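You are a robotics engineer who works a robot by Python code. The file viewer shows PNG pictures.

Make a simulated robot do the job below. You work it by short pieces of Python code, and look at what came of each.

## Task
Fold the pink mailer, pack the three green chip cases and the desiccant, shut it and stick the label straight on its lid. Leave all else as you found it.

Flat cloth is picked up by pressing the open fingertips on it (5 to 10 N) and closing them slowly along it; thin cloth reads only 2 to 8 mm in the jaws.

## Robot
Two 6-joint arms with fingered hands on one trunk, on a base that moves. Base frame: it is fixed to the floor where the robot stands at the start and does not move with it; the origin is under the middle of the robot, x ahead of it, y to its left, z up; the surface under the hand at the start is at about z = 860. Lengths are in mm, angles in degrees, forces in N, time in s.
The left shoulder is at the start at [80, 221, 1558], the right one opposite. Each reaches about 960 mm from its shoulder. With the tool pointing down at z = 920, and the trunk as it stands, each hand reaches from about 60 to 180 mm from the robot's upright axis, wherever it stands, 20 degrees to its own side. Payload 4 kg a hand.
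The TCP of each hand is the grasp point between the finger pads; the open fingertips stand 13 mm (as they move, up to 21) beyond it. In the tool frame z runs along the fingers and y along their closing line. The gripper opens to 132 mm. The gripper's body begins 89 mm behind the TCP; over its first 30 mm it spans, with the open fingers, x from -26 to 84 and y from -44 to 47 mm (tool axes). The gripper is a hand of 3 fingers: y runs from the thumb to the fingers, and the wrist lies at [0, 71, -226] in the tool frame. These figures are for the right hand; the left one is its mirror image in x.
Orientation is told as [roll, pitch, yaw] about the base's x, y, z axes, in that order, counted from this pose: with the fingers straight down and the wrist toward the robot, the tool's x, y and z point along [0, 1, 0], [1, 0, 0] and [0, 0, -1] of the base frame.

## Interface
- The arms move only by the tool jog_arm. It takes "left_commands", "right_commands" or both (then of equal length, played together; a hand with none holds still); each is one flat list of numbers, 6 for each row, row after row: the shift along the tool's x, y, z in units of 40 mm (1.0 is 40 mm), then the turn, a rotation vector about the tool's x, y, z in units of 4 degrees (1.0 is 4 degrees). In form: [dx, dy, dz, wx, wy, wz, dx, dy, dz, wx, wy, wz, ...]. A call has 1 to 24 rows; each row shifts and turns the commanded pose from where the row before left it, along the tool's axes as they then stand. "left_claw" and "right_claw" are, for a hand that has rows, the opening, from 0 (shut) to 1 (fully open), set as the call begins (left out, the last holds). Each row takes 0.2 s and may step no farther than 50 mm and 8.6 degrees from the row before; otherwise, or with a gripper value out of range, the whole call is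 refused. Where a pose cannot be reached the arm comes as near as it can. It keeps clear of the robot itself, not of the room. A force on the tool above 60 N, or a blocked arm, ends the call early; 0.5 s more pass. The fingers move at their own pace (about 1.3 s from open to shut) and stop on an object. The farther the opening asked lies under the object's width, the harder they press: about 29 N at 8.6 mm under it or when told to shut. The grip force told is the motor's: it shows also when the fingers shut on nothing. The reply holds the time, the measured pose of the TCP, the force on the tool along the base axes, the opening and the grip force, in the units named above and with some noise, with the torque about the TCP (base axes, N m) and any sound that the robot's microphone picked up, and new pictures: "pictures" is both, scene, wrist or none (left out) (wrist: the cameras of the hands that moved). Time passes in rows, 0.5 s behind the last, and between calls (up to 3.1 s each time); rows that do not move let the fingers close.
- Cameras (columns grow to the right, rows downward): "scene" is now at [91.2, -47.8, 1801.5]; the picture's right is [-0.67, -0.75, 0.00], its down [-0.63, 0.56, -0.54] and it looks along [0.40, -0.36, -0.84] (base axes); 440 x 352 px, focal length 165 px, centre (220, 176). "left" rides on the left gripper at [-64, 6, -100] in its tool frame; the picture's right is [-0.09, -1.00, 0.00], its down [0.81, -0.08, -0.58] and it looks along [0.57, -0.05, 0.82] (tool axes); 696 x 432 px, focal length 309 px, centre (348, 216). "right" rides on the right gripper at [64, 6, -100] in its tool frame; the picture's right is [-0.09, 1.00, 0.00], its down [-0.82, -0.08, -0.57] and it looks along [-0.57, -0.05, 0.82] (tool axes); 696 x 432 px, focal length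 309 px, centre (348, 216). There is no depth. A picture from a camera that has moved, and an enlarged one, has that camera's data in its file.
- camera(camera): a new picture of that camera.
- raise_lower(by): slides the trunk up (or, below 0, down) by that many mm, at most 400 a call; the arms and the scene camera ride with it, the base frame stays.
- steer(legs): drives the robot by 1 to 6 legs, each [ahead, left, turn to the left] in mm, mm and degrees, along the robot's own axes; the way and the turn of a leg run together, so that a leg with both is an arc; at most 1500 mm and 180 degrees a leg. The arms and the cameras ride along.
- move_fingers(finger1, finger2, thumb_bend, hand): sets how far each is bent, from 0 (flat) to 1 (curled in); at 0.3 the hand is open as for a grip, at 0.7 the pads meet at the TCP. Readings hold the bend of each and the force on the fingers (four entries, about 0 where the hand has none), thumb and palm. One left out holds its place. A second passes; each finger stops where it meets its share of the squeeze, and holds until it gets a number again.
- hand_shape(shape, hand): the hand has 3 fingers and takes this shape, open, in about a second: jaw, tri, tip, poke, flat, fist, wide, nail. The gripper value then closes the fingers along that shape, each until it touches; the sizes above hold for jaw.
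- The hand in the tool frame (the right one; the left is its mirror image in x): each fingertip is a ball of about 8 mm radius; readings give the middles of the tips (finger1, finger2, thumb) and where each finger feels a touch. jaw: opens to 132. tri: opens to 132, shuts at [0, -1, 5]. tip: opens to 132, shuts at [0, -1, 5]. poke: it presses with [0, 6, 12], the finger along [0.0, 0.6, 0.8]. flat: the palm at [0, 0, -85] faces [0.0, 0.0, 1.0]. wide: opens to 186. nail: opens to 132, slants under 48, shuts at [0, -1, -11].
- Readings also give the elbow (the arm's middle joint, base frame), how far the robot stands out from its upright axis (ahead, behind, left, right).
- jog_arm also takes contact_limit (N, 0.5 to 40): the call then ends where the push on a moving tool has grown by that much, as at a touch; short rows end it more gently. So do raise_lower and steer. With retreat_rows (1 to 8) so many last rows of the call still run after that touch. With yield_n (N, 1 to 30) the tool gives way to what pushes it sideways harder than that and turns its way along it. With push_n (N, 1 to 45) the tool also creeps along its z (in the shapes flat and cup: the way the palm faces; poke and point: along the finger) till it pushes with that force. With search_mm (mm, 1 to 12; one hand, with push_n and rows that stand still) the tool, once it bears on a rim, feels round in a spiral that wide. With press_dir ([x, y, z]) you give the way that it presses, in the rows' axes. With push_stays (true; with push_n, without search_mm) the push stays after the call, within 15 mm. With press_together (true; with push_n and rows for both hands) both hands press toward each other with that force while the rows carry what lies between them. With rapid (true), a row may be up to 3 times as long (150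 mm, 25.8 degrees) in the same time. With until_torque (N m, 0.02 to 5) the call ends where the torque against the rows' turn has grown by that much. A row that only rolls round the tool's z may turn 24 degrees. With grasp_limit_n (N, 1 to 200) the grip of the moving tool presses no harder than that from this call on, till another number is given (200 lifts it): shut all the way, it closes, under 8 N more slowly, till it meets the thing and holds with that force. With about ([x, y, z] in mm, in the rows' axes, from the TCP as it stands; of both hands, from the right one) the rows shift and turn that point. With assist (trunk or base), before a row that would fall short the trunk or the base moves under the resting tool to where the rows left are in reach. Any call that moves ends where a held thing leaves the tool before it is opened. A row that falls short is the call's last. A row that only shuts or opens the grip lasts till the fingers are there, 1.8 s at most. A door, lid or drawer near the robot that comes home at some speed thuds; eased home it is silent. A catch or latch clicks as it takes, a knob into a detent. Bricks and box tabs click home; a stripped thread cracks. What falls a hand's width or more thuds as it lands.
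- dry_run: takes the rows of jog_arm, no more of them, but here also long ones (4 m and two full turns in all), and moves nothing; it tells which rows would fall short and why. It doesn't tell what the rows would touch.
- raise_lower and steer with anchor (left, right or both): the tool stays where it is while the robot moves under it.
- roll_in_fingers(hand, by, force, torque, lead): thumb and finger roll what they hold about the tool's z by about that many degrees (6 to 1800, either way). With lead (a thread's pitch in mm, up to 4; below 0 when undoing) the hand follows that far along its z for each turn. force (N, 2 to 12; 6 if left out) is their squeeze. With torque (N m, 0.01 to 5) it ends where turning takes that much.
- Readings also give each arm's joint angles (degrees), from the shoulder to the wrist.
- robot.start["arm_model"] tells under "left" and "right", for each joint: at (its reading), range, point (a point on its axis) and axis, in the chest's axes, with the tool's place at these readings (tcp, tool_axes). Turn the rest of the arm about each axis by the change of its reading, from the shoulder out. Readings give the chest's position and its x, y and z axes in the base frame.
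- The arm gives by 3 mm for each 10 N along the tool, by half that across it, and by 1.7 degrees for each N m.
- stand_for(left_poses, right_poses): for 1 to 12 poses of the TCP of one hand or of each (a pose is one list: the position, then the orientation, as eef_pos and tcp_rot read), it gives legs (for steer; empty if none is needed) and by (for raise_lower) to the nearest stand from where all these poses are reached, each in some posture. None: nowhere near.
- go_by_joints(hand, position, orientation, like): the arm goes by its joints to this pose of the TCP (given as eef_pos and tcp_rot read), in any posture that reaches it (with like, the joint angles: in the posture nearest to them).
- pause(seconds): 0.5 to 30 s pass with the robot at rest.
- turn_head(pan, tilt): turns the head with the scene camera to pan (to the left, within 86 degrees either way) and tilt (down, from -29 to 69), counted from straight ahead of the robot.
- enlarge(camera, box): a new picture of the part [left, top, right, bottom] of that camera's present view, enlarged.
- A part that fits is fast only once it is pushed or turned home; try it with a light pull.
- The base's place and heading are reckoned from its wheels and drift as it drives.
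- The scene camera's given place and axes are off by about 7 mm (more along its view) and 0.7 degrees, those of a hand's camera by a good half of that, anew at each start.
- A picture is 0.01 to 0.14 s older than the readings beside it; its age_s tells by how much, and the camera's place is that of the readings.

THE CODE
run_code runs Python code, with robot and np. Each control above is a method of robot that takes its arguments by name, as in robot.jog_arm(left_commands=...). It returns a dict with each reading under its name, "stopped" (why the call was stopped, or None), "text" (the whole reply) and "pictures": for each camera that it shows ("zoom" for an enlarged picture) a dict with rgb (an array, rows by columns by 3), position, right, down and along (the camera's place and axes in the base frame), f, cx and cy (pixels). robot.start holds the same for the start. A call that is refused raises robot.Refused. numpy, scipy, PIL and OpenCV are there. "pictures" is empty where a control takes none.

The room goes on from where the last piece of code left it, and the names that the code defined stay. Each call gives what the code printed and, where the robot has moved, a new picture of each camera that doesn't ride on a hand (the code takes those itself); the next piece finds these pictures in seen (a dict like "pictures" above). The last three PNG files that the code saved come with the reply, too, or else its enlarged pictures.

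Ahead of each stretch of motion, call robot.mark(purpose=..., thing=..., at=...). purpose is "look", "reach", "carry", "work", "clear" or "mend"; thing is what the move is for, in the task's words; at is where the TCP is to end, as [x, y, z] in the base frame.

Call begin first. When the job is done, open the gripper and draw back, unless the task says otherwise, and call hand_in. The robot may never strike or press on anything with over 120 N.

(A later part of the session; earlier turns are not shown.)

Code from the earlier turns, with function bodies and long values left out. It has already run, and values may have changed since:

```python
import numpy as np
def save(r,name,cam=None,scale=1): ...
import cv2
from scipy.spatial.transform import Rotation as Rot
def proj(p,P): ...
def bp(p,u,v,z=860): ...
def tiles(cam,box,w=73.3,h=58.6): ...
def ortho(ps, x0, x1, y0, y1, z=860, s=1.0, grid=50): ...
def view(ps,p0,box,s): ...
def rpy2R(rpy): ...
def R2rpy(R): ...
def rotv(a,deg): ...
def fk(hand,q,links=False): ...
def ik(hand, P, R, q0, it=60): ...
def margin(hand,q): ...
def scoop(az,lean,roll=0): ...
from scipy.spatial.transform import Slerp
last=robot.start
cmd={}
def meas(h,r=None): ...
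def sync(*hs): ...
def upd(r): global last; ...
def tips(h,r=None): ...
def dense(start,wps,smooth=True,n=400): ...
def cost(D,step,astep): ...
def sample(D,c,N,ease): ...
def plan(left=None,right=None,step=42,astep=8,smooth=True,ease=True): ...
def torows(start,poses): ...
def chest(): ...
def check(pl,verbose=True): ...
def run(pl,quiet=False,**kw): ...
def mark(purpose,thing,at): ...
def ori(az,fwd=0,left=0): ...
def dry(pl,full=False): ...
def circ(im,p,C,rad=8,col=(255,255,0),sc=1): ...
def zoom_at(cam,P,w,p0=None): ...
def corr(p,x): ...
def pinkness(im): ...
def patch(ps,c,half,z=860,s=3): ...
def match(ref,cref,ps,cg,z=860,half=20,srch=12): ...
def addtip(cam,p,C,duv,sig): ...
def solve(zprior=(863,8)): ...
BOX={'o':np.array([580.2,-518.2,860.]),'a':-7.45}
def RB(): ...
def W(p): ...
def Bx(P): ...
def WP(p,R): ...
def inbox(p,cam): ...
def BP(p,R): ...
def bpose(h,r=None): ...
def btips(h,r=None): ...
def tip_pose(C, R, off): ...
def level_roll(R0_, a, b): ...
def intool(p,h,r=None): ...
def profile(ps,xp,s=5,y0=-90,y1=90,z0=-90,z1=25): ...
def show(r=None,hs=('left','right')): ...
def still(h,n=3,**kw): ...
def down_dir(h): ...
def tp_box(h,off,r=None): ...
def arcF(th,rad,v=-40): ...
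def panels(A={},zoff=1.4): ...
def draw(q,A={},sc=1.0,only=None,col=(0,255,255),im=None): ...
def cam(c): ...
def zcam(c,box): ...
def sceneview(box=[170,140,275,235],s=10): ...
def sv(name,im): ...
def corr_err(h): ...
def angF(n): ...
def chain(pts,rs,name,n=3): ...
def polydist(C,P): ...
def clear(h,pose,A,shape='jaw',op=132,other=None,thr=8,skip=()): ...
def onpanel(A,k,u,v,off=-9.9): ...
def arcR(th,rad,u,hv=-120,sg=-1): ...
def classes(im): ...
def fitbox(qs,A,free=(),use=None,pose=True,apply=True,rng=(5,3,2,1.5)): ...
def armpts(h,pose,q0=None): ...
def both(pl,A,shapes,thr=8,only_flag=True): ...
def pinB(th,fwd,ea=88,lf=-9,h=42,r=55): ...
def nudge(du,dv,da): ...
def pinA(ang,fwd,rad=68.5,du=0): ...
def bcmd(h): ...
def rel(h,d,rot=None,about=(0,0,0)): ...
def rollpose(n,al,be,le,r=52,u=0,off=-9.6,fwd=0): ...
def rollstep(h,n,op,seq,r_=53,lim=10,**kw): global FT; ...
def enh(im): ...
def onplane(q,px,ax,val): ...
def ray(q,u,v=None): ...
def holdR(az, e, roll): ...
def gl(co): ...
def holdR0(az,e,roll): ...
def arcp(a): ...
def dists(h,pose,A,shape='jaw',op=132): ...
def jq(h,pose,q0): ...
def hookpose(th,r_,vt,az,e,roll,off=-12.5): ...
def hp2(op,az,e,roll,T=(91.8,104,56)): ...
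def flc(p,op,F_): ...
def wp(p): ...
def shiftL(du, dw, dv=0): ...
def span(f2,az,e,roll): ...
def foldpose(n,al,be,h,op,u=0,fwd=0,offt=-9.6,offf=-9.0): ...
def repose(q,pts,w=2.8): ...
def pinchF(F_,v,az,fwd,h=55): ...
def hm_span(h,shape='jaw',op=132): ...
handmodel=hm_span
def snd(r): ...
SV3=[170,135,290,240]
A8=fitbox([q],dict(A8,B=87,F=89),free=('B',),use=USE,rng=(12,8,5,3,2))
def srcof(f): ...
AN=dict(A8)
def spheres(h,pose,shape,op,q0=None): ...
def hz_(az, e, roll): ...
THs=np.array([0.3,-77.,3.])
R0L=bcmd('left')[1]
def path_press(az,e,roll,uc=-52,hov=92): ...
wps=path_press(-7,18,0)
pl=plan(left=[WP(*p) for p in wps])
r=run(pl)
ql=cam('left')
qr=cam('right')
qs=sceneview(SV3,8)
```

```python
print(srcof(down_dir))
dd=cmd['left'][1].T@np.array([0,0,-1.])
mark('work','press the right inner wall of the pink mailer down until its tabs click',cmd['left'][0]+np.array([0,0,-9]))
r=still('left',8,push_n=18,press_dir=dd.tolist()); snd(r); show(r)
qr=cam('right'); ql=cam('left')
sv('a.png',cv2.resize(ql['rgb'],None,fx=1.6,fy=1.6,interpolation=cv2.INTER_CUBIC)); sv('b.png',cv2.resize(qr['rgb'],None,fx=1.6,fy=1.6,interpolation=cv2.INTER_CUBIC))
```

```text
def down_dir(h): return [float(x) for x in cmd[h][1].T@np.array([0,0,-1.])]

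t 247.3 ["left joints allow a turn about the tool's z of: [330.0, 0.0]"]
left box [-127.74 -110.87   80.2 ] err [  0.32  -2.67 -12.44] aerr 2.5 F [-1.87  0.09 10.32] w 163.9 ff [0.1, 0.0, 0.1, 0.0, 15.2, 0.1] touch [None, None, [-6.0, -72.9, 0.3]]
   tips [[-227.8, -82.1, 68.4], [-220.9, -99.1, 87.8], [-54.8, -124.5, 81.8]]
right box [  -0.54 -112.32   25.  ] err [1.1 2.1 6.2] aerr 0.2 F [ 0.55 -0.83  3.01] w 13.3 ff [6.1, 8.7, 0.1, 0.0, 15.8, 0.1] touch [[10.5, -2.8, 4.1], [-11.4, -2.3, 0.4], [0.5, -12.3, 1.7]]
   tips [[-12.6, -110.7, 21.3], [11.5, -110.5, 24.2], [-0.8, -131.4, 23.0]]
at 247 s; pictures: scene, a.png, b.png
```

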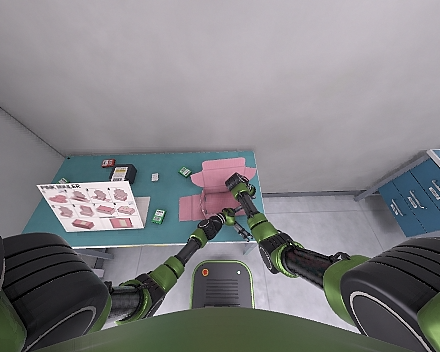

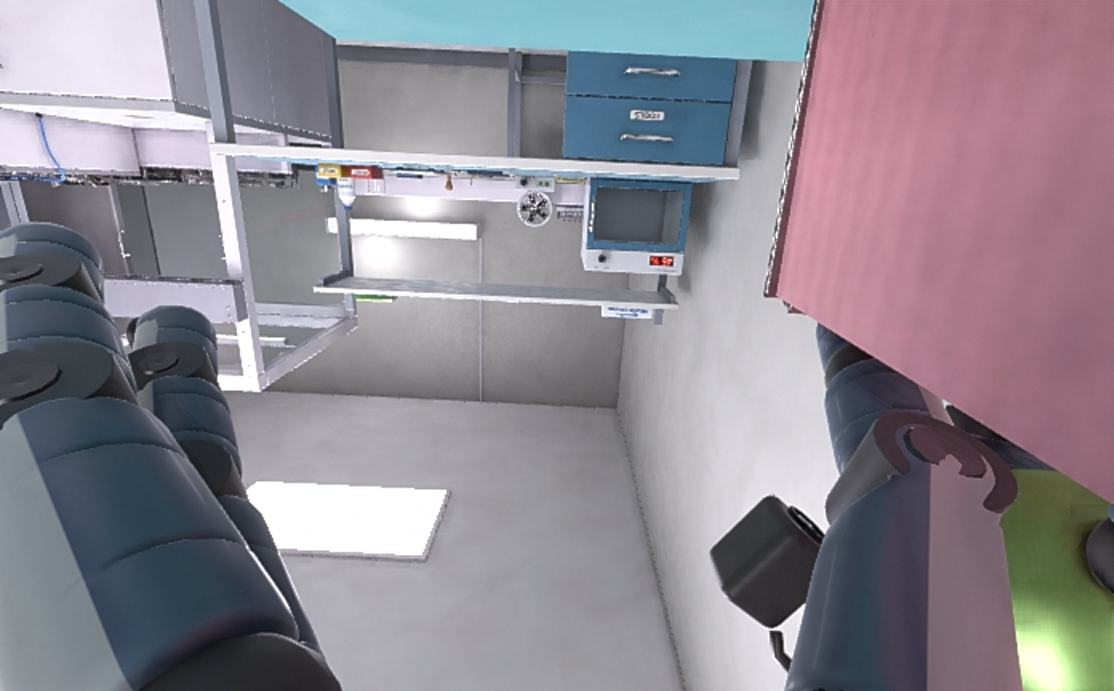

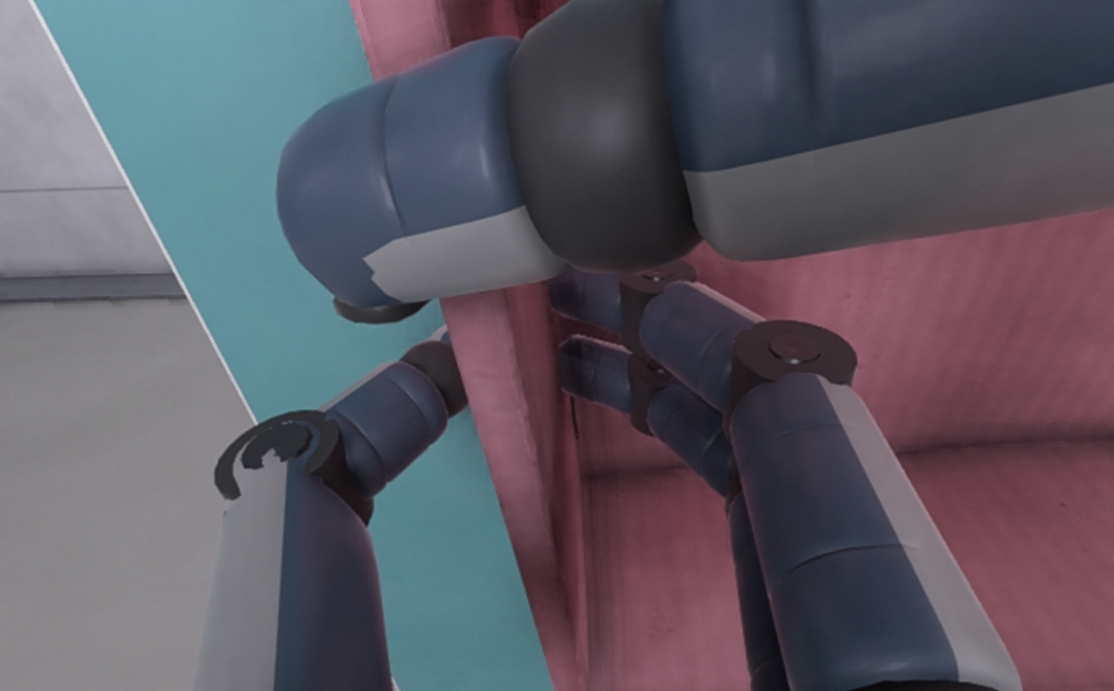

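```python
P,R=bpose('left'); print(P+R@np.array(last['left_touch'][2]))
z1=zcam('left',[465,160,535,220]); z2=zcam('right',[320,220,420,400]); z3=zcam('right',[220,0,380,60])
sv('a.png',enh(z1['rgb'])); sv('b.png',enh(z2['rgb'])); sv('c.png',enh(z3['rgb']))
print(last['text'])
```

```text
[ -55.03 -118.42   77.58]
time: 247.3
left_eef_pos: [399.8, -643.7, 940.2]
left_tcp_rot: [72.3, 2.5, 172.8]
left_force: [-2.8, -0.2, 16.1]
left_mean force: [-1.87, 0.09, 10.32]
left_torque: [-0.11, -1.14, -0.05]
left_grip_width: 163.9
left_finger_force: 7.8
left_shape: fingers
left_bend: [0.0, 0.12, 0.28]
left_finger forces: [0.1, 0.0, 0.1, 0.0, 15.2, 0.1]
left_fingertips: [[-11.8, 103.3, -13.1], [11.1, 93.5, -3.7], [-0.2, -74.1, 4.7]]
left_touch: [-, -, [-6.0, -72.9, 0.3]]
left_joint angles: [-34.2, -10.3, 0.0, 76.0, 129.6, -18.4, 122.4]
left_elbow: [128.8, -226.0, 1182.3]
right_eef_pos: [527.0, -645.3, 885.0]
right_tcp_rot: [-0.1, 0.2, 88.7]
right_force: [2.1, -1.3, 2.8]
right_mean force: [0.55, -0.83, 3.01]
right_torque: [-0.07, 0.03, 0.04]
right_grip_width: 13.3
right_finger_force: 19.8
right_shape: jaw
right_bend: [0.73, 0.73, 0.62]
right_finger forces: [6.1, 8.7, 0.1, 0.0, 15.8, 0.1]
right_fingertips: [[12.1, 1.4, 3.7], [-12.0, 2.1, 0.8], [-0.1, -19.1, 2.1]]
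right_touch: [[10.5, -2.8, 4.1], [-11.4, -2.3, 0.4], [0.5, -12.3, 1.7]]
right_joint angles: [-21.3, 11.1, 0.0, 70.5, -38.5, -93.4, -72.4]
right_elbow: [206.7, -657.3, 1199.9]
left joints allow a turn about the tool's z of: [330.0, 0.0]
trunk travel left (down, up): [-811.0, 29.0]
robot x, y, heading: [48.9, -456.9, -6.8]
stands out: [548.0, 290.0, 321.0, 313.0]
chest position: [47.1, -455.6, 1557.2]
chest axes: [[0.9928, -0.1197, -0.0001], [0.1197, 0.9928, -0.0003], [0.0001, 0.0003, 1.0]]
head pan, tilt: [0.0, 58.1]
at 247 s; pictures: a.png, b.png, c.png
```

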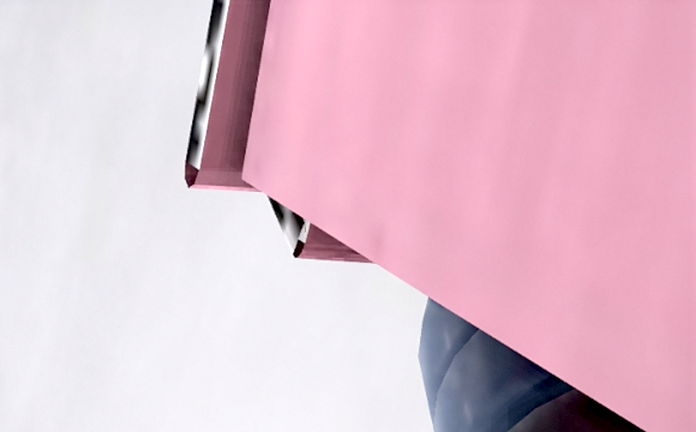

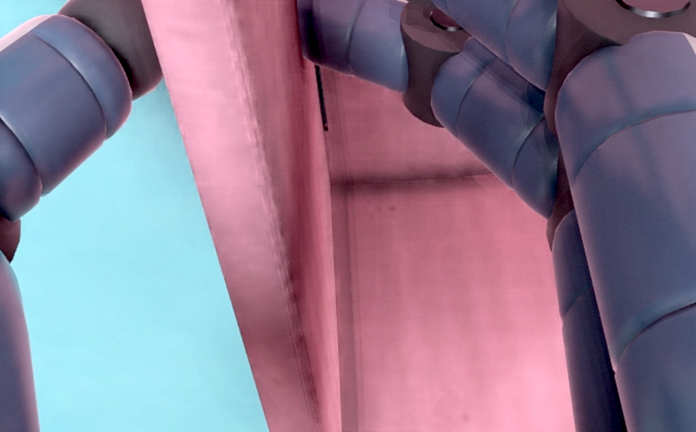

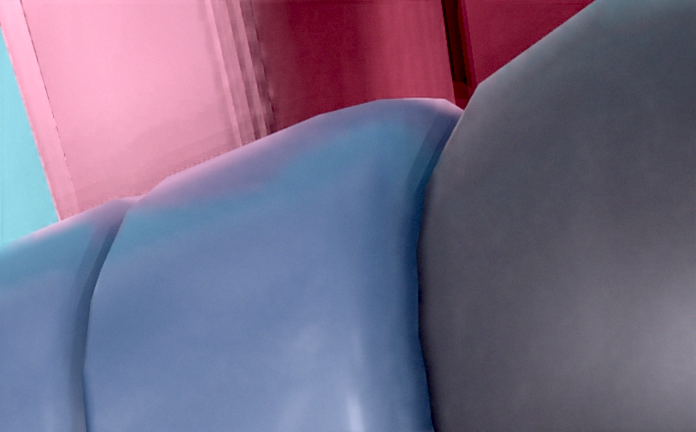

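```python
sync('left')
r=still('right',4,right_claw=0,grasp_limit_n=8); snd(r); show(r); print(r['left_force'])
z1=zcam('left',[465,160,535,220]); z2=zcam('right',[320,220,420,400]); z3=zcam('right',[220,0,380,60])
sv('a.png',enh(z1['rgb'])); sv('b.png',enh(z2['rgb'])); sv('c.png',enh(z3['rgb']))
```

```text
t 248.5 ["right joints allow a turn about the tool's z of: [60.0, -90.0]"]
left box [-127.84 -110.77   79.9 ] err [-0.1  0.1 -0.3] aerr 0.2 F [-2.12 -0.52 15.15] w 164.0 ff [0.0, 0.0, 0.0, 0.1, 14.0, 0.0] touch [None, None, [-5.4, -73.1, 2.0]]
   tips [[-227.9, -81.9, 68.5], [-221.0, -98.8, 87.8], [-54.1, -124.5, 81.5]]
right box [  -0.64 -113.92   27.  ] err [1.  0.5 8.2] aerr 0.2 F [ 0.64 -0.64  3.58] w 10.9 ff [1.5, 3.0, 0.1, 0.0, 5.4, 0.0] touch [[10.4, -2.9, 5.2], [-12.3, -3.1, 2.1], [-0.2, -12.0, 3.9]]
   tips [[-13.6, -109.4, 21.7], [11.2, -110.6, 25.1], [-0.7, -132.7, 23.8]]
[-3.4, -0.6, 14.5]
at 248 s; pictures: scene, a.png, b.png, c.png
```

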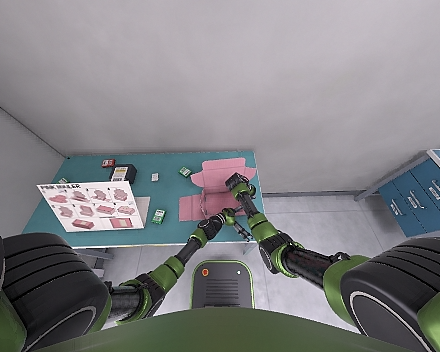

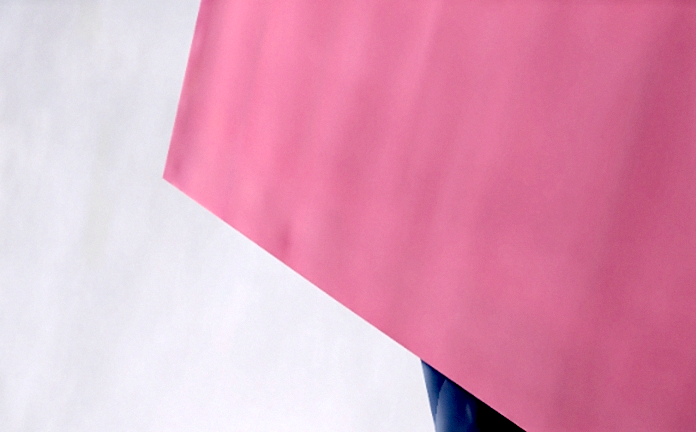

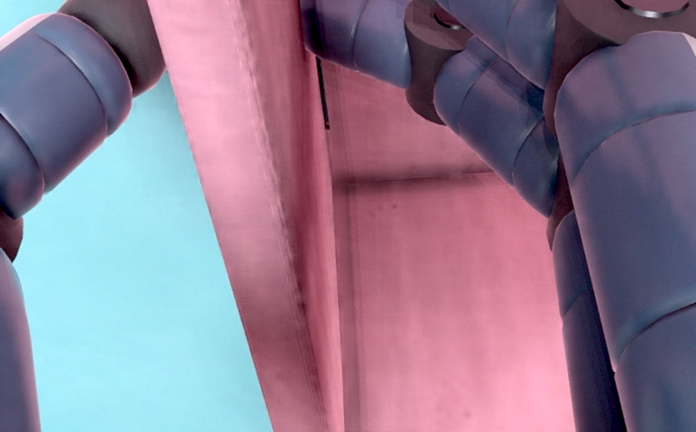

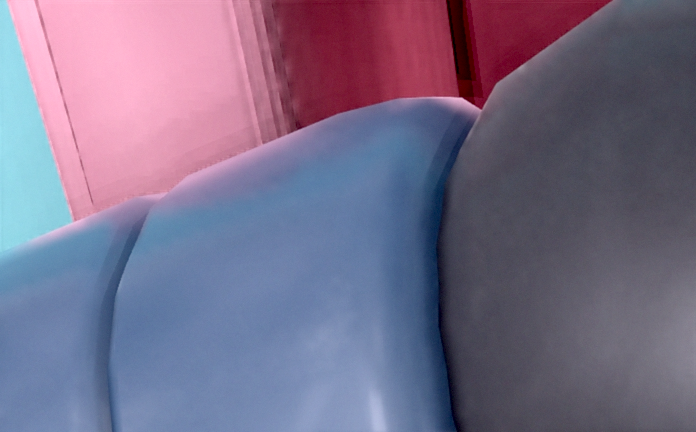

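```python
sync('left')
r=still('left',10,push_n=30,press_dir=down_dir('left')); snd(r); show(r); print(r['left_force'])
P,R=bpose('left'); t_=last['left_touch'][2]; print(P+R@np.array(t_) if t_ is not None else None)
ql=cam('left'); qr=cam('right'); qs=sceneview(SV3,8)
sv('a.png',cv2.resize(ql['rgb'],None,fx=1.6,fy=1.6,interpolation=cv2.INTER_CUBIC)); sv('b.png',cv2.resize(qr['rgb'],None,fx=1.6,fy=1.6,interpolation=cv2.INTER_CUBIC)); sv('c.png',qs['rgb'])
```

```text
t 250.6 ["left joints allow a turn about the tool's z of: [330.0, 0.0]"]
left box [-127.34 -109.97   78.  ] err [ 0.5  0.8 -1.9] aerr 2.2 F [-4.93  0.22 25.17] w 163.8 ff [0.1, 0.1, 0.1, 0.0, 28.0, 0.1] touch [None, None, [-6.3, -72.8, 4.0]]
   tips [[-226.9, -81.2, 62.7], [-220.7, -97.9, 82.5], [-55.3, -124.2, 81.6]]
right box [  -1.04 -113.92   27.  ] err [0.6 0.5 8.2] aerr 0.3 F [ 2.46 -1.05  1.98] w 10.1 ff [1.8, 2.7, 0.0, 0.0, 5.5, 0.1] touch [[11.0, -3.2, 4.9], [-12.1, -2.1, 2.9], [-0.5, -12.0, 3.1]]
   tips [[-14.0, -109.4, 21.7], [10.9, -110.3, 24.4], [-1.1, -132.7, 23.8]]
[-5.5, -0.2, 28.9]
[ -55.04 -121.12   76.41]
at 251 s; pictures: scene, a.png, b.png, c.png
```

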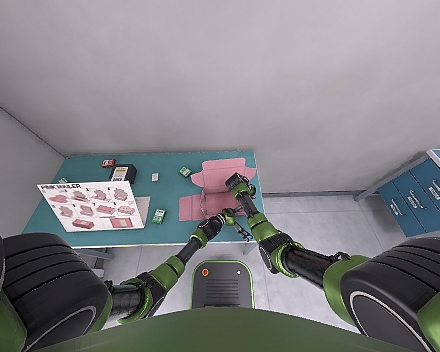

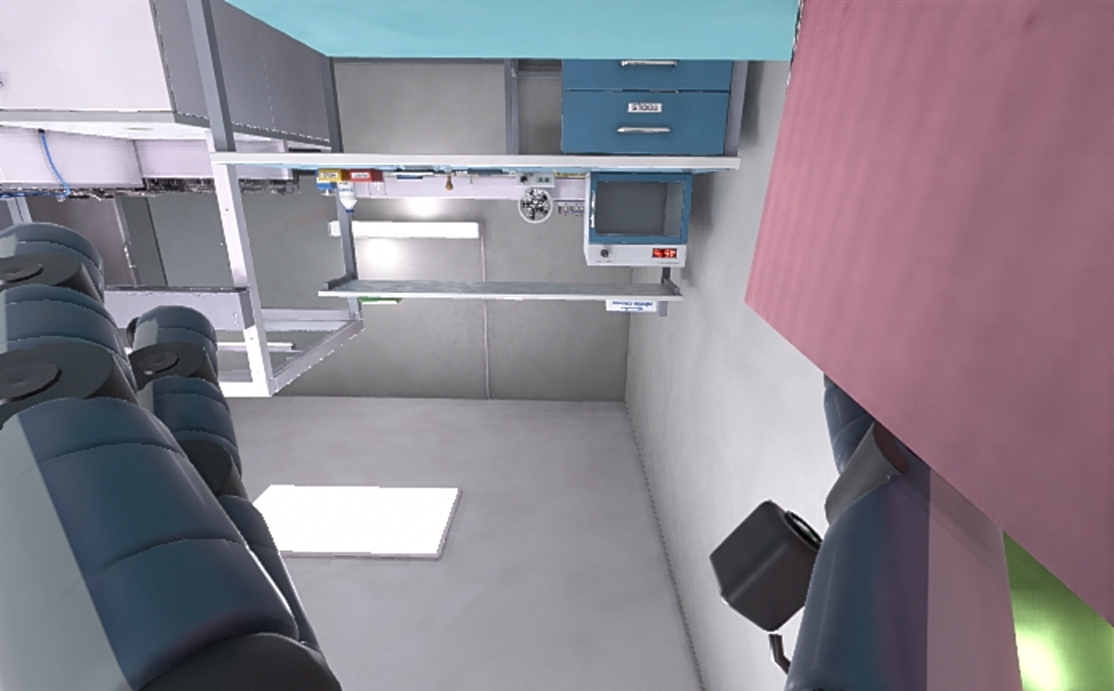

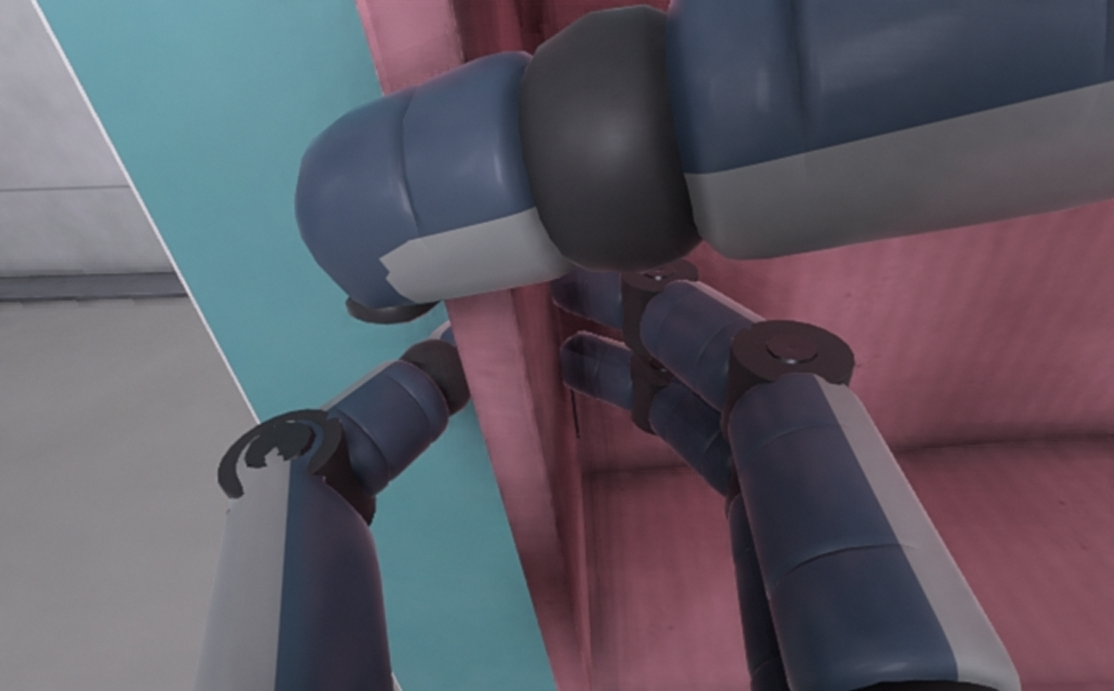

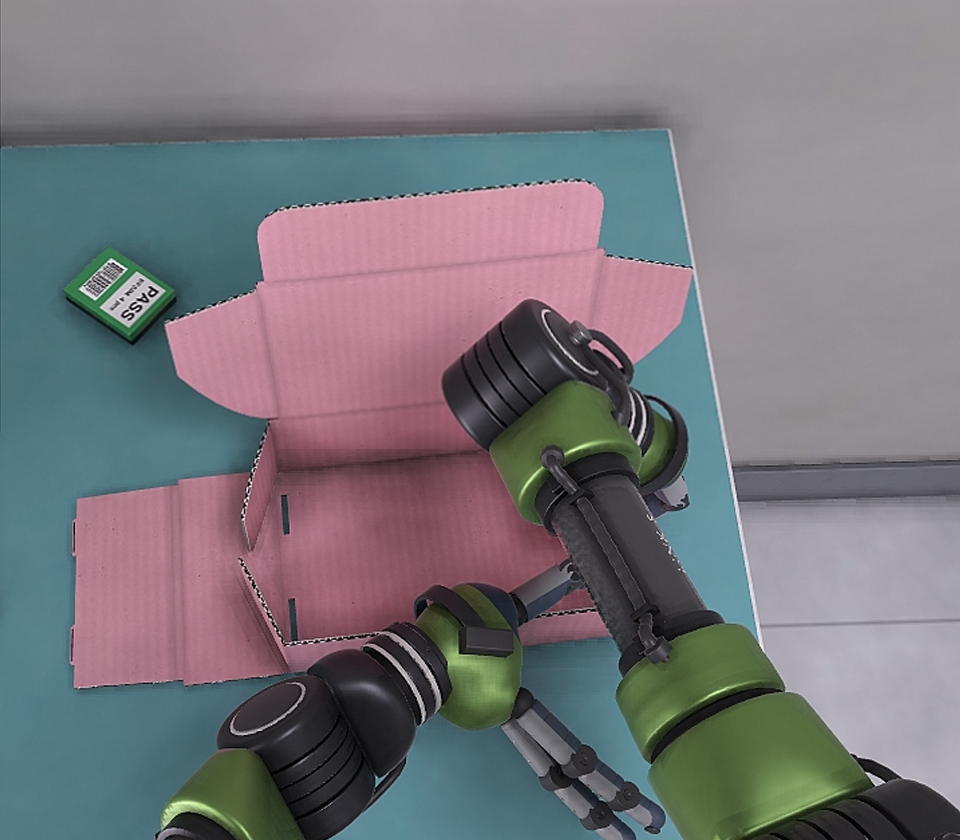

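```python
qs=sceneview(SV3,8)
AN=fitbox([qs],dict(AN,F=85),free=('B','F','FL','BL'),use=['base','F','B','lid','T','DL','DR','SL','PL','IL','slotL0','slotL1','FL','BL'],apply=False)
z1=zcam('right',[300,330,400,432]); z2=zcam('right',[310,170,400,290]); 
sv('a.png',enh(z1['rgb'])); sv('b.png',enh(z2['rgb']))
sv('c.png',draw(qs,AN,1.0,only=['F','B','lid','T','SL','FL','BL','slotL0','slotL1']))
```

```text
fit n [332] rms 0.88 pose [-0.03 -0.75 -0.09] {'B': 84.0, 'F': 251.9, 'FL': 7.4, 'BL': 68.7}
at 251 s; pictures: a.png, b.png, c.png
```

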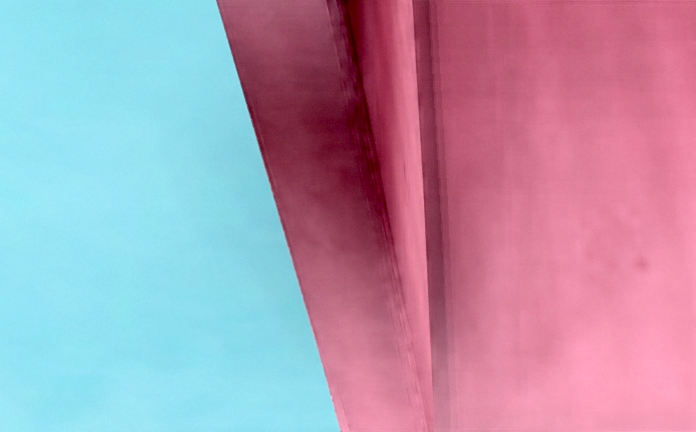

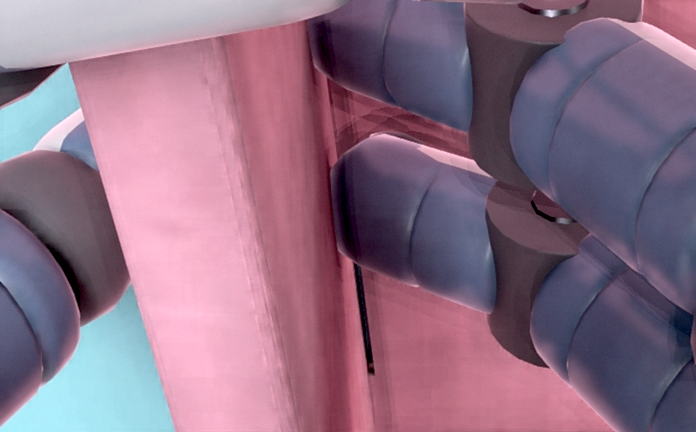

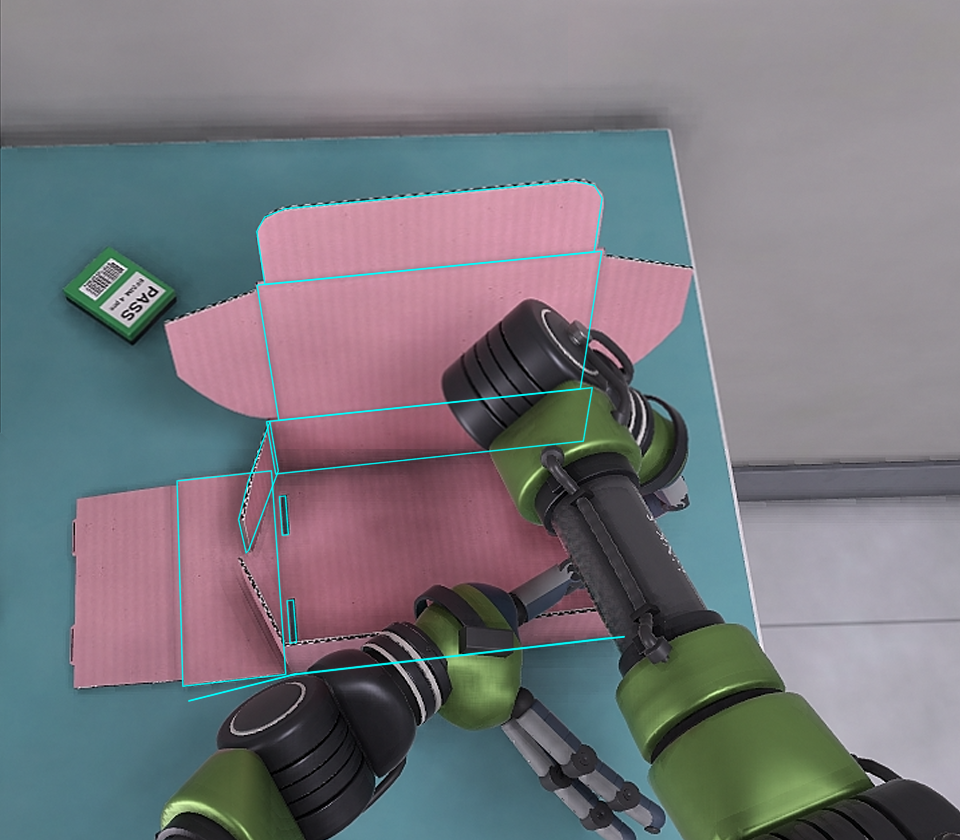

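```python
AN=dict(A8,F=84.5,B=84,FL=66,BL=69)
Rs_=hz_(0,22,3); print(Rs_.round(2))
for vv in (108,111,114):
  pose=(np.array([0,vv,52.]),Rs_)
  for op,Ax in ((186,AN),(178,AN),(172,dict(AN,F=90,B=90)),(166,dict(AN,F=90,B=90))):
    nm,D,tb=dists('left',pose,Ax,'wide',op); _,C,rad=handmodel('left','wide',op); C=pose[0]+C@pose[1].T
    s=''
    for g,k in (('th','B'),('f1','F'),('f2','F')):
        m=np.array([n.startswith(g) for n in nm]); i=np.where(m)[0][D[k][m].argmin()]; it=np.where(m)[0][-1]
        s+=' %s-%s %.1f tip%s'%(nm[i],k,D[k][i],C[it].round(0))
    print(vv,op,s,clear('left',pose,Ax,'wide',op,thr=9,skip=('F','B','FL','BL')))
```

```text
[[-0.05 -1.    0.  ]
 [-0.37  0.02 -0.93]
 [ 0.93 -0.05 -0.37]]
108 186  th-B 0.1 tip[103. 118.  62.] f1-F 7.6 tip[-101.  127.   41.] f2-F 0.5 tip[-102.  118.   63.] ['lid-th 8', 'DL-th 3', 'IL-cam 6']
108 178  th-B -3.4 tip[ 99. 116.  61.] f1-F 3.4 tip[-97. 124.  40.] f2-F -2.9 tip[-98. 115.  62.] ['lid-th 6', 'DL-th 4', 'IL-cam 6']
108 172  th-B -1.6 tip[ 96. 114.  60.] f1-F 3.2 tip[-94. 122.  39.] f2-F -1.5 tip[-95. 113.  62.] ['lid-th 8', 'DL-th 5', 'IL-cam 6']
108 166  th-B -4.5 tip[ 93. 112.  59.] f1-F -0.1 tip[-91. 120.  39.] f2-F -4.4 tip[-92. 111.  61.] ['lid-th 6', 'DL-th 5', 'IL-cam 6']
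111 186  th-B 2.5 tip[103. 121.  62.] f1-F 9.8 tip[-101.  130.   41.] f2-F 3.1 tip[-102.  121.   63.] ['DL-th 5', 'IL-cam 6']
111 178  th-B -1.4 tip[ 99. 119.  61.] f1-F 5.7 tip[-97. 127.  40.] f2-F -0.7 tip[-98. 118.  62.] ['lid-th 8', 'DL-th 5', 'IL-cam 6']
111 172  th-B 0.3 tip[ 96. 117.  60.] f1-F 5.2 tip[-94. 125.  39.] f2-F 0.5 tip[-95. 116.  62.] ['DL-th 6', 'IL-cam 6']
111 166  th-B -2.5 tip[ 93. 115.  59.] f1-F 2.0 tip[-91. 123.  39.] f2-F -2.3 tip[-92. 114.  61.] ['lid-th 8', 'DL-th 6', 'IL-cam 6']
114 186  th-B 4.4 tip[103. 124.  62.] f1-F 12.1 tip[-101.  133.   41.] f2-F 5.0 tip[-102.  124.   63.] ['DL-th 6', 'IL-cam 6']
114 178  th-B 0.2 tip[ 99. 122.  61.] f1tip-F 7.8 tip[-97. 130.  40.] f2-F 0.8 tip[-98. 121.  62.] ['DL-th 6', 'IL-cam 6']
114 172  th-B 2.6 tip[ 96. 120.  60.] f1tip-F 7.4 tip[-94. 128.  39.] f2-F 2.9 tip[-95. 119.  62.] ['DL-th 7', 'IL-cam 6']
114 166  th-B -0.6 tip[ 93. 118.  59.] f1tip-F 3.8 tip[-91. 126.  39.] f2-F -0.3 tip[-92. 117.  61.] ['DL-th 7', 'IL-cam 6']
at 251 s; pictures: none, as the robot has not moved
```

```python
sync('left','right')
Rs_=hz_(0,22,2); Rp=hz_(-7,18,0); Rm_=Slerp([0,1],Rot.from_matrix([Rp,Rs_]))
PRE=(np.array([0,110,51.])-Rs_[:,2]*42,Rs_)
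wps=[tip_pose([-55,-118,93],Rp,THs),tip_pose([-56,-30,105],Rp,THs),tip_pose([-25,115,108],Rm_(.5).as_matrix(),THs),tip_pose([50,168,92],Rm_(.9).as_matrix(),THs),PRE]
pl=plan(left=[WP(*p) for p in wps]); check(pl)
both(pl,AN,{'left':('span',132),'right':('jaw',14)},thr=14,only_flag=True); print(PRE[0],clear('left',PRE,AN,'wide',186,thr=20))
```

```text
left 11 margins [34, 24, 21, 20, 19, 19, 19, 20, 21, 25, 26] end q [ 20.08  -2.62   0.    68.44  86.14 -58.07 145.09]
0 {'left': ['FR-thtip 10', 'SR-thtip 9', 'PR-thtip 8', 'IR-thtip 8']} L-R th cam 2
1 {'left': []} L-R thtip cam 10
10 {'left': ['BL-thtip 9', 'DL-thtip 14']} L-R thtip f2 208
[  0.   148.94  66.73] ['DL-thtip 17']
at 251 s; pictures: none, as the robot has not moved
```

```python
PRE=(np.array([0,110,51.])-Rs_[:,2]*48,Rs_)
mark('mend','front and back walls of the pink mailer (square them)',W(PRE[0]))
r=still('right',2,right_claw=0,grasp_limit_n=20)
up=cmd['left'][1].T@np.array([0,0,1.])
r=upd(robot.jog_arm(left_commands=(list(up*8/40)+[0,0,0])*2)); sync('left'); show(r)
wps=[tip_pose([-56,-30,105],Rp,THs),tip_pose([-25,115,108],Rm_(.5).as_matrix(),THs),tip_pose([50,170,92],Rm_(.9).as_matrix(),THs),PRE]
if np.linalg.norm(r['left_force'])<2.5:
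    pl=plan(left=[WP(*p) for p in wps]); r=run(pl)
    if not r['stopped']:
        r=upd(robot.hand_shape(shape='wide',hand='left')); show(r)
qs=sceneview(SV3,8); ql=cam('left')
AN=fitbox([qs],AN,free=('B',),use=['base','B','lid','T','DL','DR','SL','PL','IL','slotL0','slotL1'],apply=True)
qs=sceneview(SV3,8); ql=cam('left')
sv('a.png',draw(ql,AN,1.8,only=['F','B','FL','BL','SL'])); sv('c.png',draw(qs,AN,1.0,only=['F','B','lid','T','SL','FL','BL','slotL0','slotL1']))
```

```text
t 252.3 ["left joints allow a turn about the tool's z of: [330.0, 0.0]"]
left box [-128.04 -109.77   81.6 ] err [0. 0. 0.] aerr 0.0 F [ 0.1 -1.3  7.8] w 164.6 ff [0.0, 0.0, 0.0, 0.0, 8.7, 0.1] touch [None, None, [-7.0, -74.4, 3.4]]
   tips [[-228.3, -80.8, 71.5], [-221.1, -97.8, 90.7], [-53.4, -123.7, 82.2]]
right box [  -0.84 -114.12   26.7 ] err [ 0.2 -0.2 -0.3] aerr 0.2 F [ 0.2 -0.4  3.3] w 9.2 ff [7.5, 9.7, 0.0, 0.0, 17.3, 0.1] touch [[10.7, -3.2, 5.0], [-11.6, -1.8, 3.1], [0.0, -11.8, 3.2]]
   tips [[-12.4, -110.7, 21.9], [11.6, -111.4, 23.1], [-0.8, -132.5, 24.0]]
fit n [259] rms 0.72 pose [ 0.09 -0.81 -0.04] {'B': 84.0}
at 252 s; pictures: scene, a.png, c.png
```

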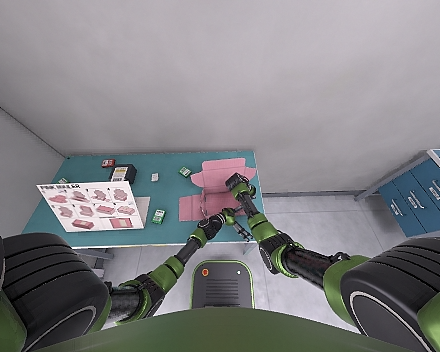

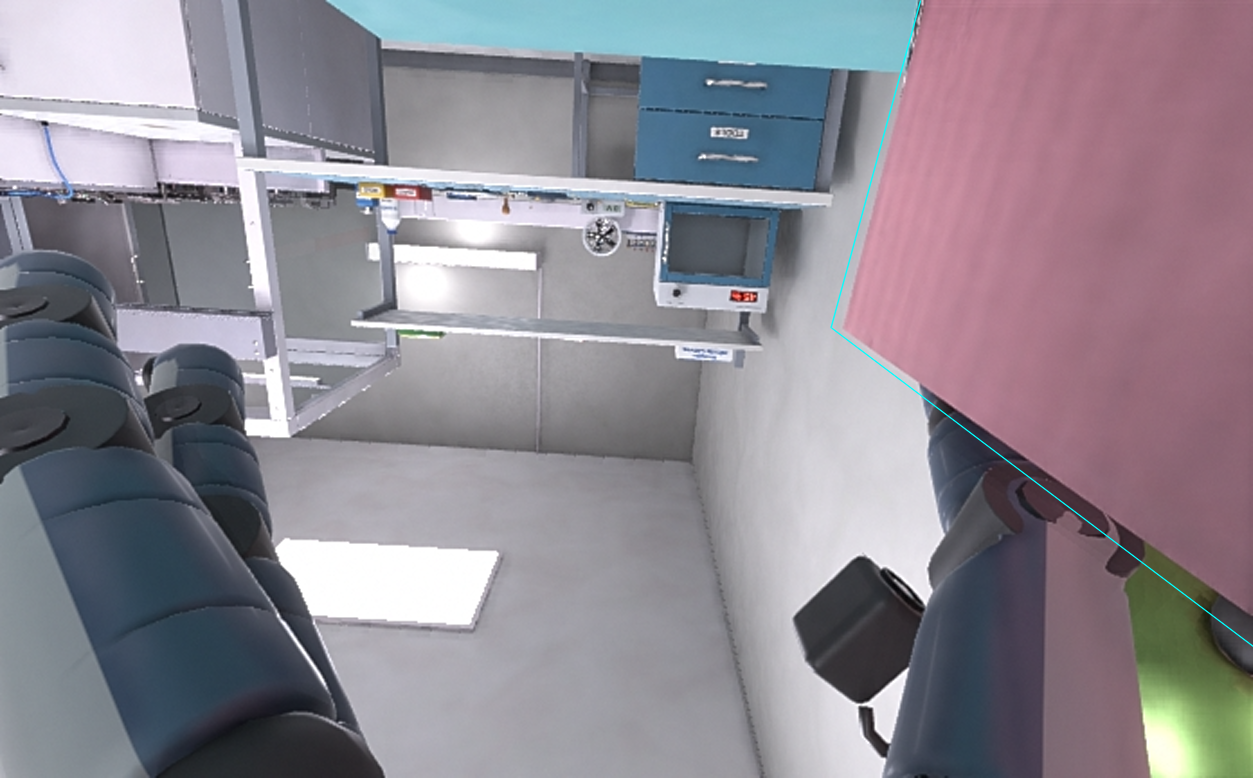

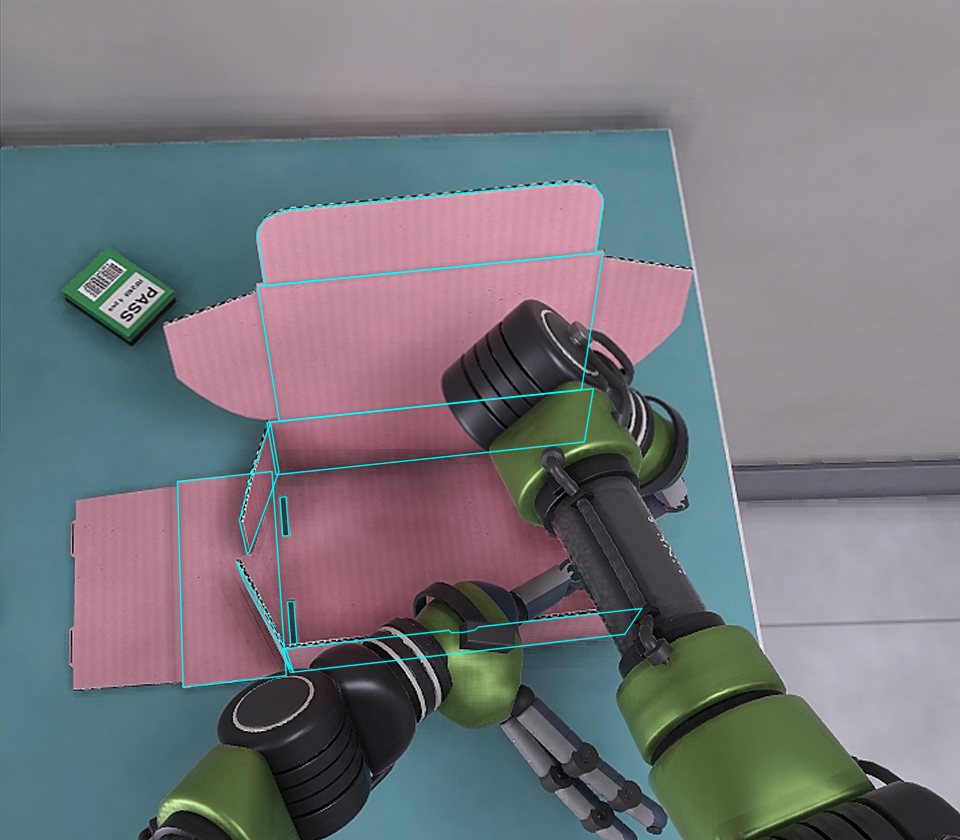

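```python
cmd['left']=WP(*tip_pose(btips('left')[2]-np.array([0,0,6.5]),Rp,[0,-74.1,4.7]))
print(bcmd('left')[0],bpose('left')[0])
up_=rel('left',[0,1,17])
wps=[up_,tip_pose([-56,-90,97],Rp,THs),tip_pose([-56,-20,106],Rp,THs),tip_pose([-25,115,108],Rm_(.5).as_matrix(),THs),tip_pose([50,170,92],Rm_(.9).as_matrix(),THs),PRE]
p0=plan(left=[WP(*up_)]); cmd_=cmd['left']; cmd['left']=p0['left'][-1]; p1=plan(left=[WP(*p) for p in wps[1:]]); cmd['left']=cmd_
pl={'left':p0['left']+p1['left']}; check(pl)
r=run(pl)
if not r['stopped']:
    r=upd(robot.hand_shape(shape='wide',hand='left')); show(r); sync('left')
qs=sceneview(SV3,8); ql=cam('left')
sv('a.png',draw(ql,dict(AN,F=86),1.8,only=['F','B','FL','BL','SL'])); sv('c.png',draw(qs,dict(AN,F=86),1.0,only=['F','B','lid','T','SL','FL','BL','slotL0','slotL1']))
```

```text
[-126.4  -109.48   77.13] [-128.06 -109.05   81.6 ]
left 12 margins [32, 28, 23, 20, 19, 19, 19, 19, 20, 21, 24, 26] end q [ 21.    -2.77   0.    69.21  85.51 -59.01 145.64]
t 255.3 ["left joints allow a turn about the tool's z of: [90.0, -10.0]"]
left box [ -4.15 155.08  69.3 ] err [-4.15  0.58  0.32] aerr 0.2 F [0.9 1.2 1.2] w 164.3 ff [0.1, 0.0, 0.1, 0.1, 0.0, 0.0] touch None
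   tips [[-106.9, 173.3, 59.9], [-98.0, 155.8, 77.9], [71.6, 149.6, 70.0]]
t 256.2 []
left box [ -4.25 154.78  69.6 ] err [-4.25  0.28  0.62] aerr 0.3 F [-0.7 -0.6  0.2] w 184.8 ff [0.0, 0.1, 0.1, 0.1, 0.1, 0.1] touch None
   tips [[-103.3, 170.6, 59.7], [-107.2, 164.4, 81.4], [99.5, 166.9, 78.6]]
right box [  -0.75 -112.91   26.8 ] err [ 0.3  0.2 -0.2] aerr 0.3 F [-0.3  0.8  3.8] w 8.9 ff [6.9, 9.7, 0.1, 0.0, 16.3, 0.0] touch [[11.0, -2.6, 5.1], [-12.9, -2.5, 2.7], [-0.2, -12.0, 2.6]]
   tips [[-12.5, -110.8, 22.1], [11.4, -110.1, 24.3], [-0.7, -131.3, 24.2]]
at 256 s; pictures: scene, a.png, c.png
```

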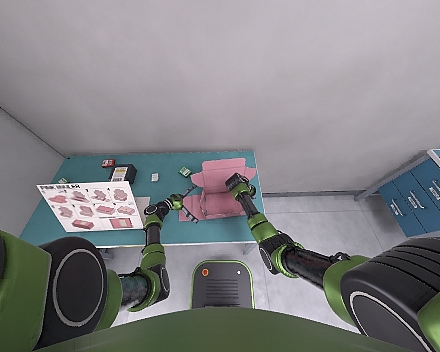

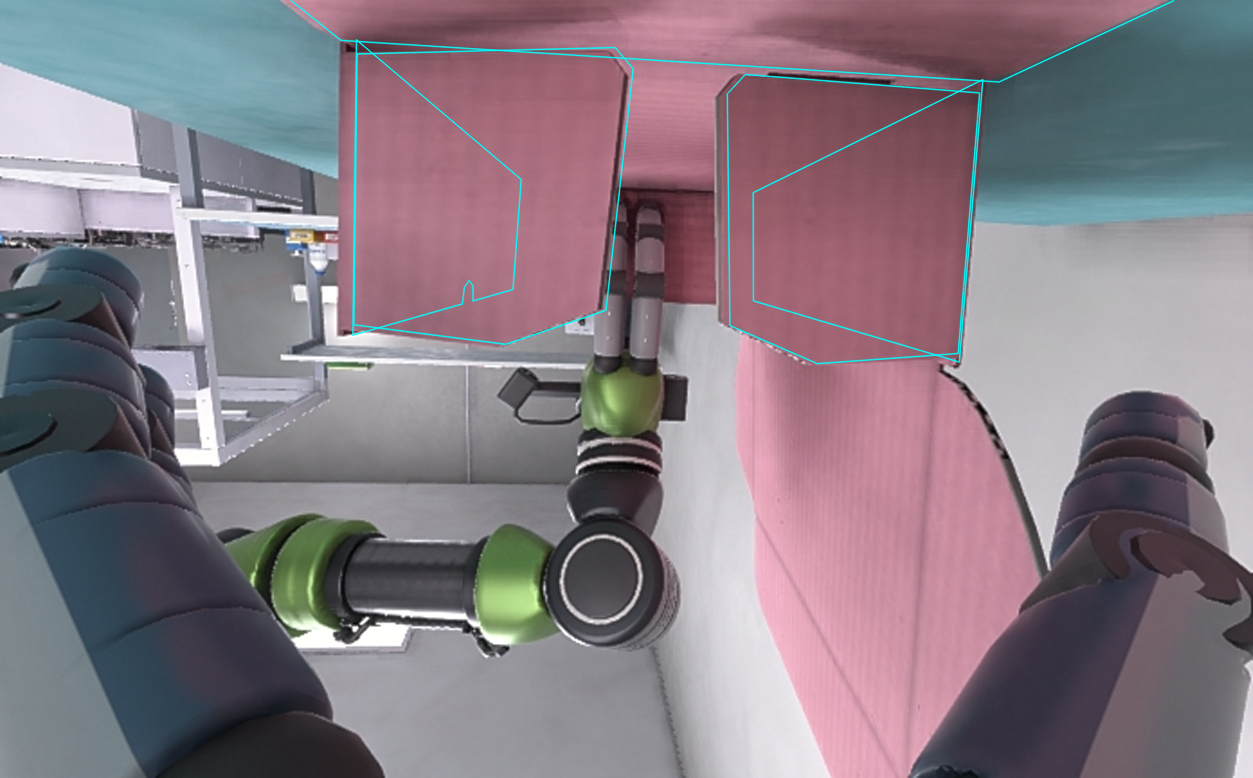

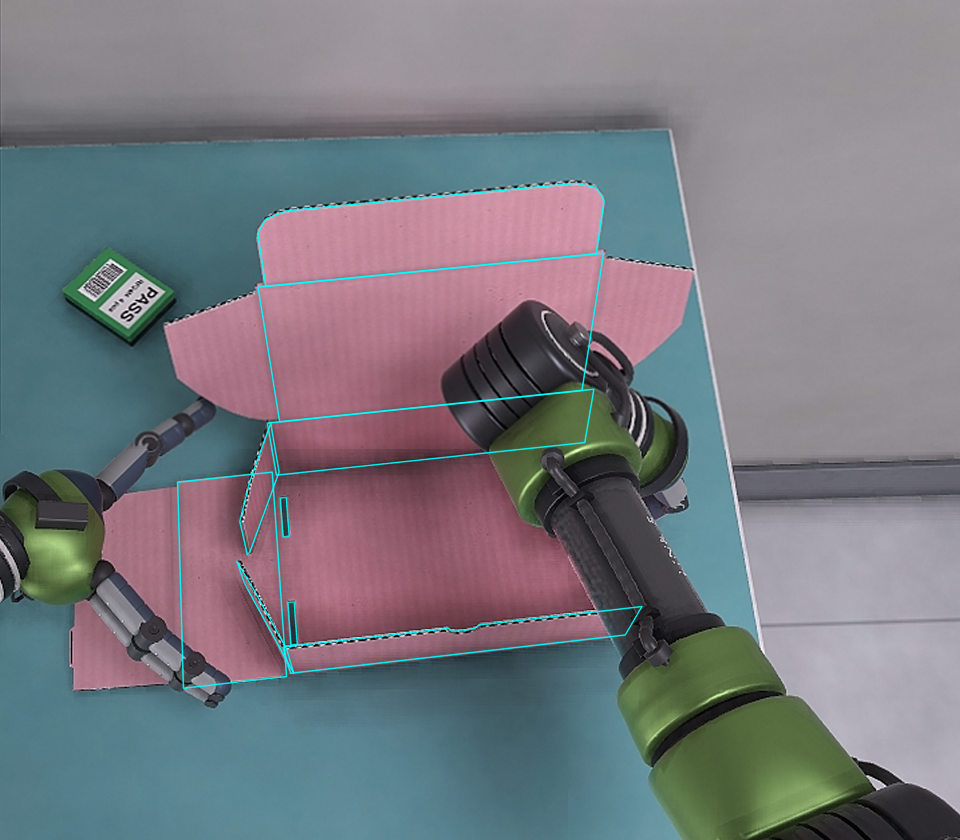

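```python
z1=zcam('left',[335,92,405,135]); sv('a.png',cv2.resize(enh(z1['rgb']),None,fx=1.5,fy=1.5,interpolation=cv2.INTER_CUBIC))
sv('b.png',cv2.resize(draw(z1,dict(AN,SR=90,IR=180),1.0,only=['IR','slotR0','slotR1'],im=enh(z1['rgb']).copy()),None,fx=1.5,fy=1.5))
print(z1['position'],z1['f'])
```

```text
[-12.21 273.91  50.54] 3074.3
at 256 s; pictures: a.png, b.png
```

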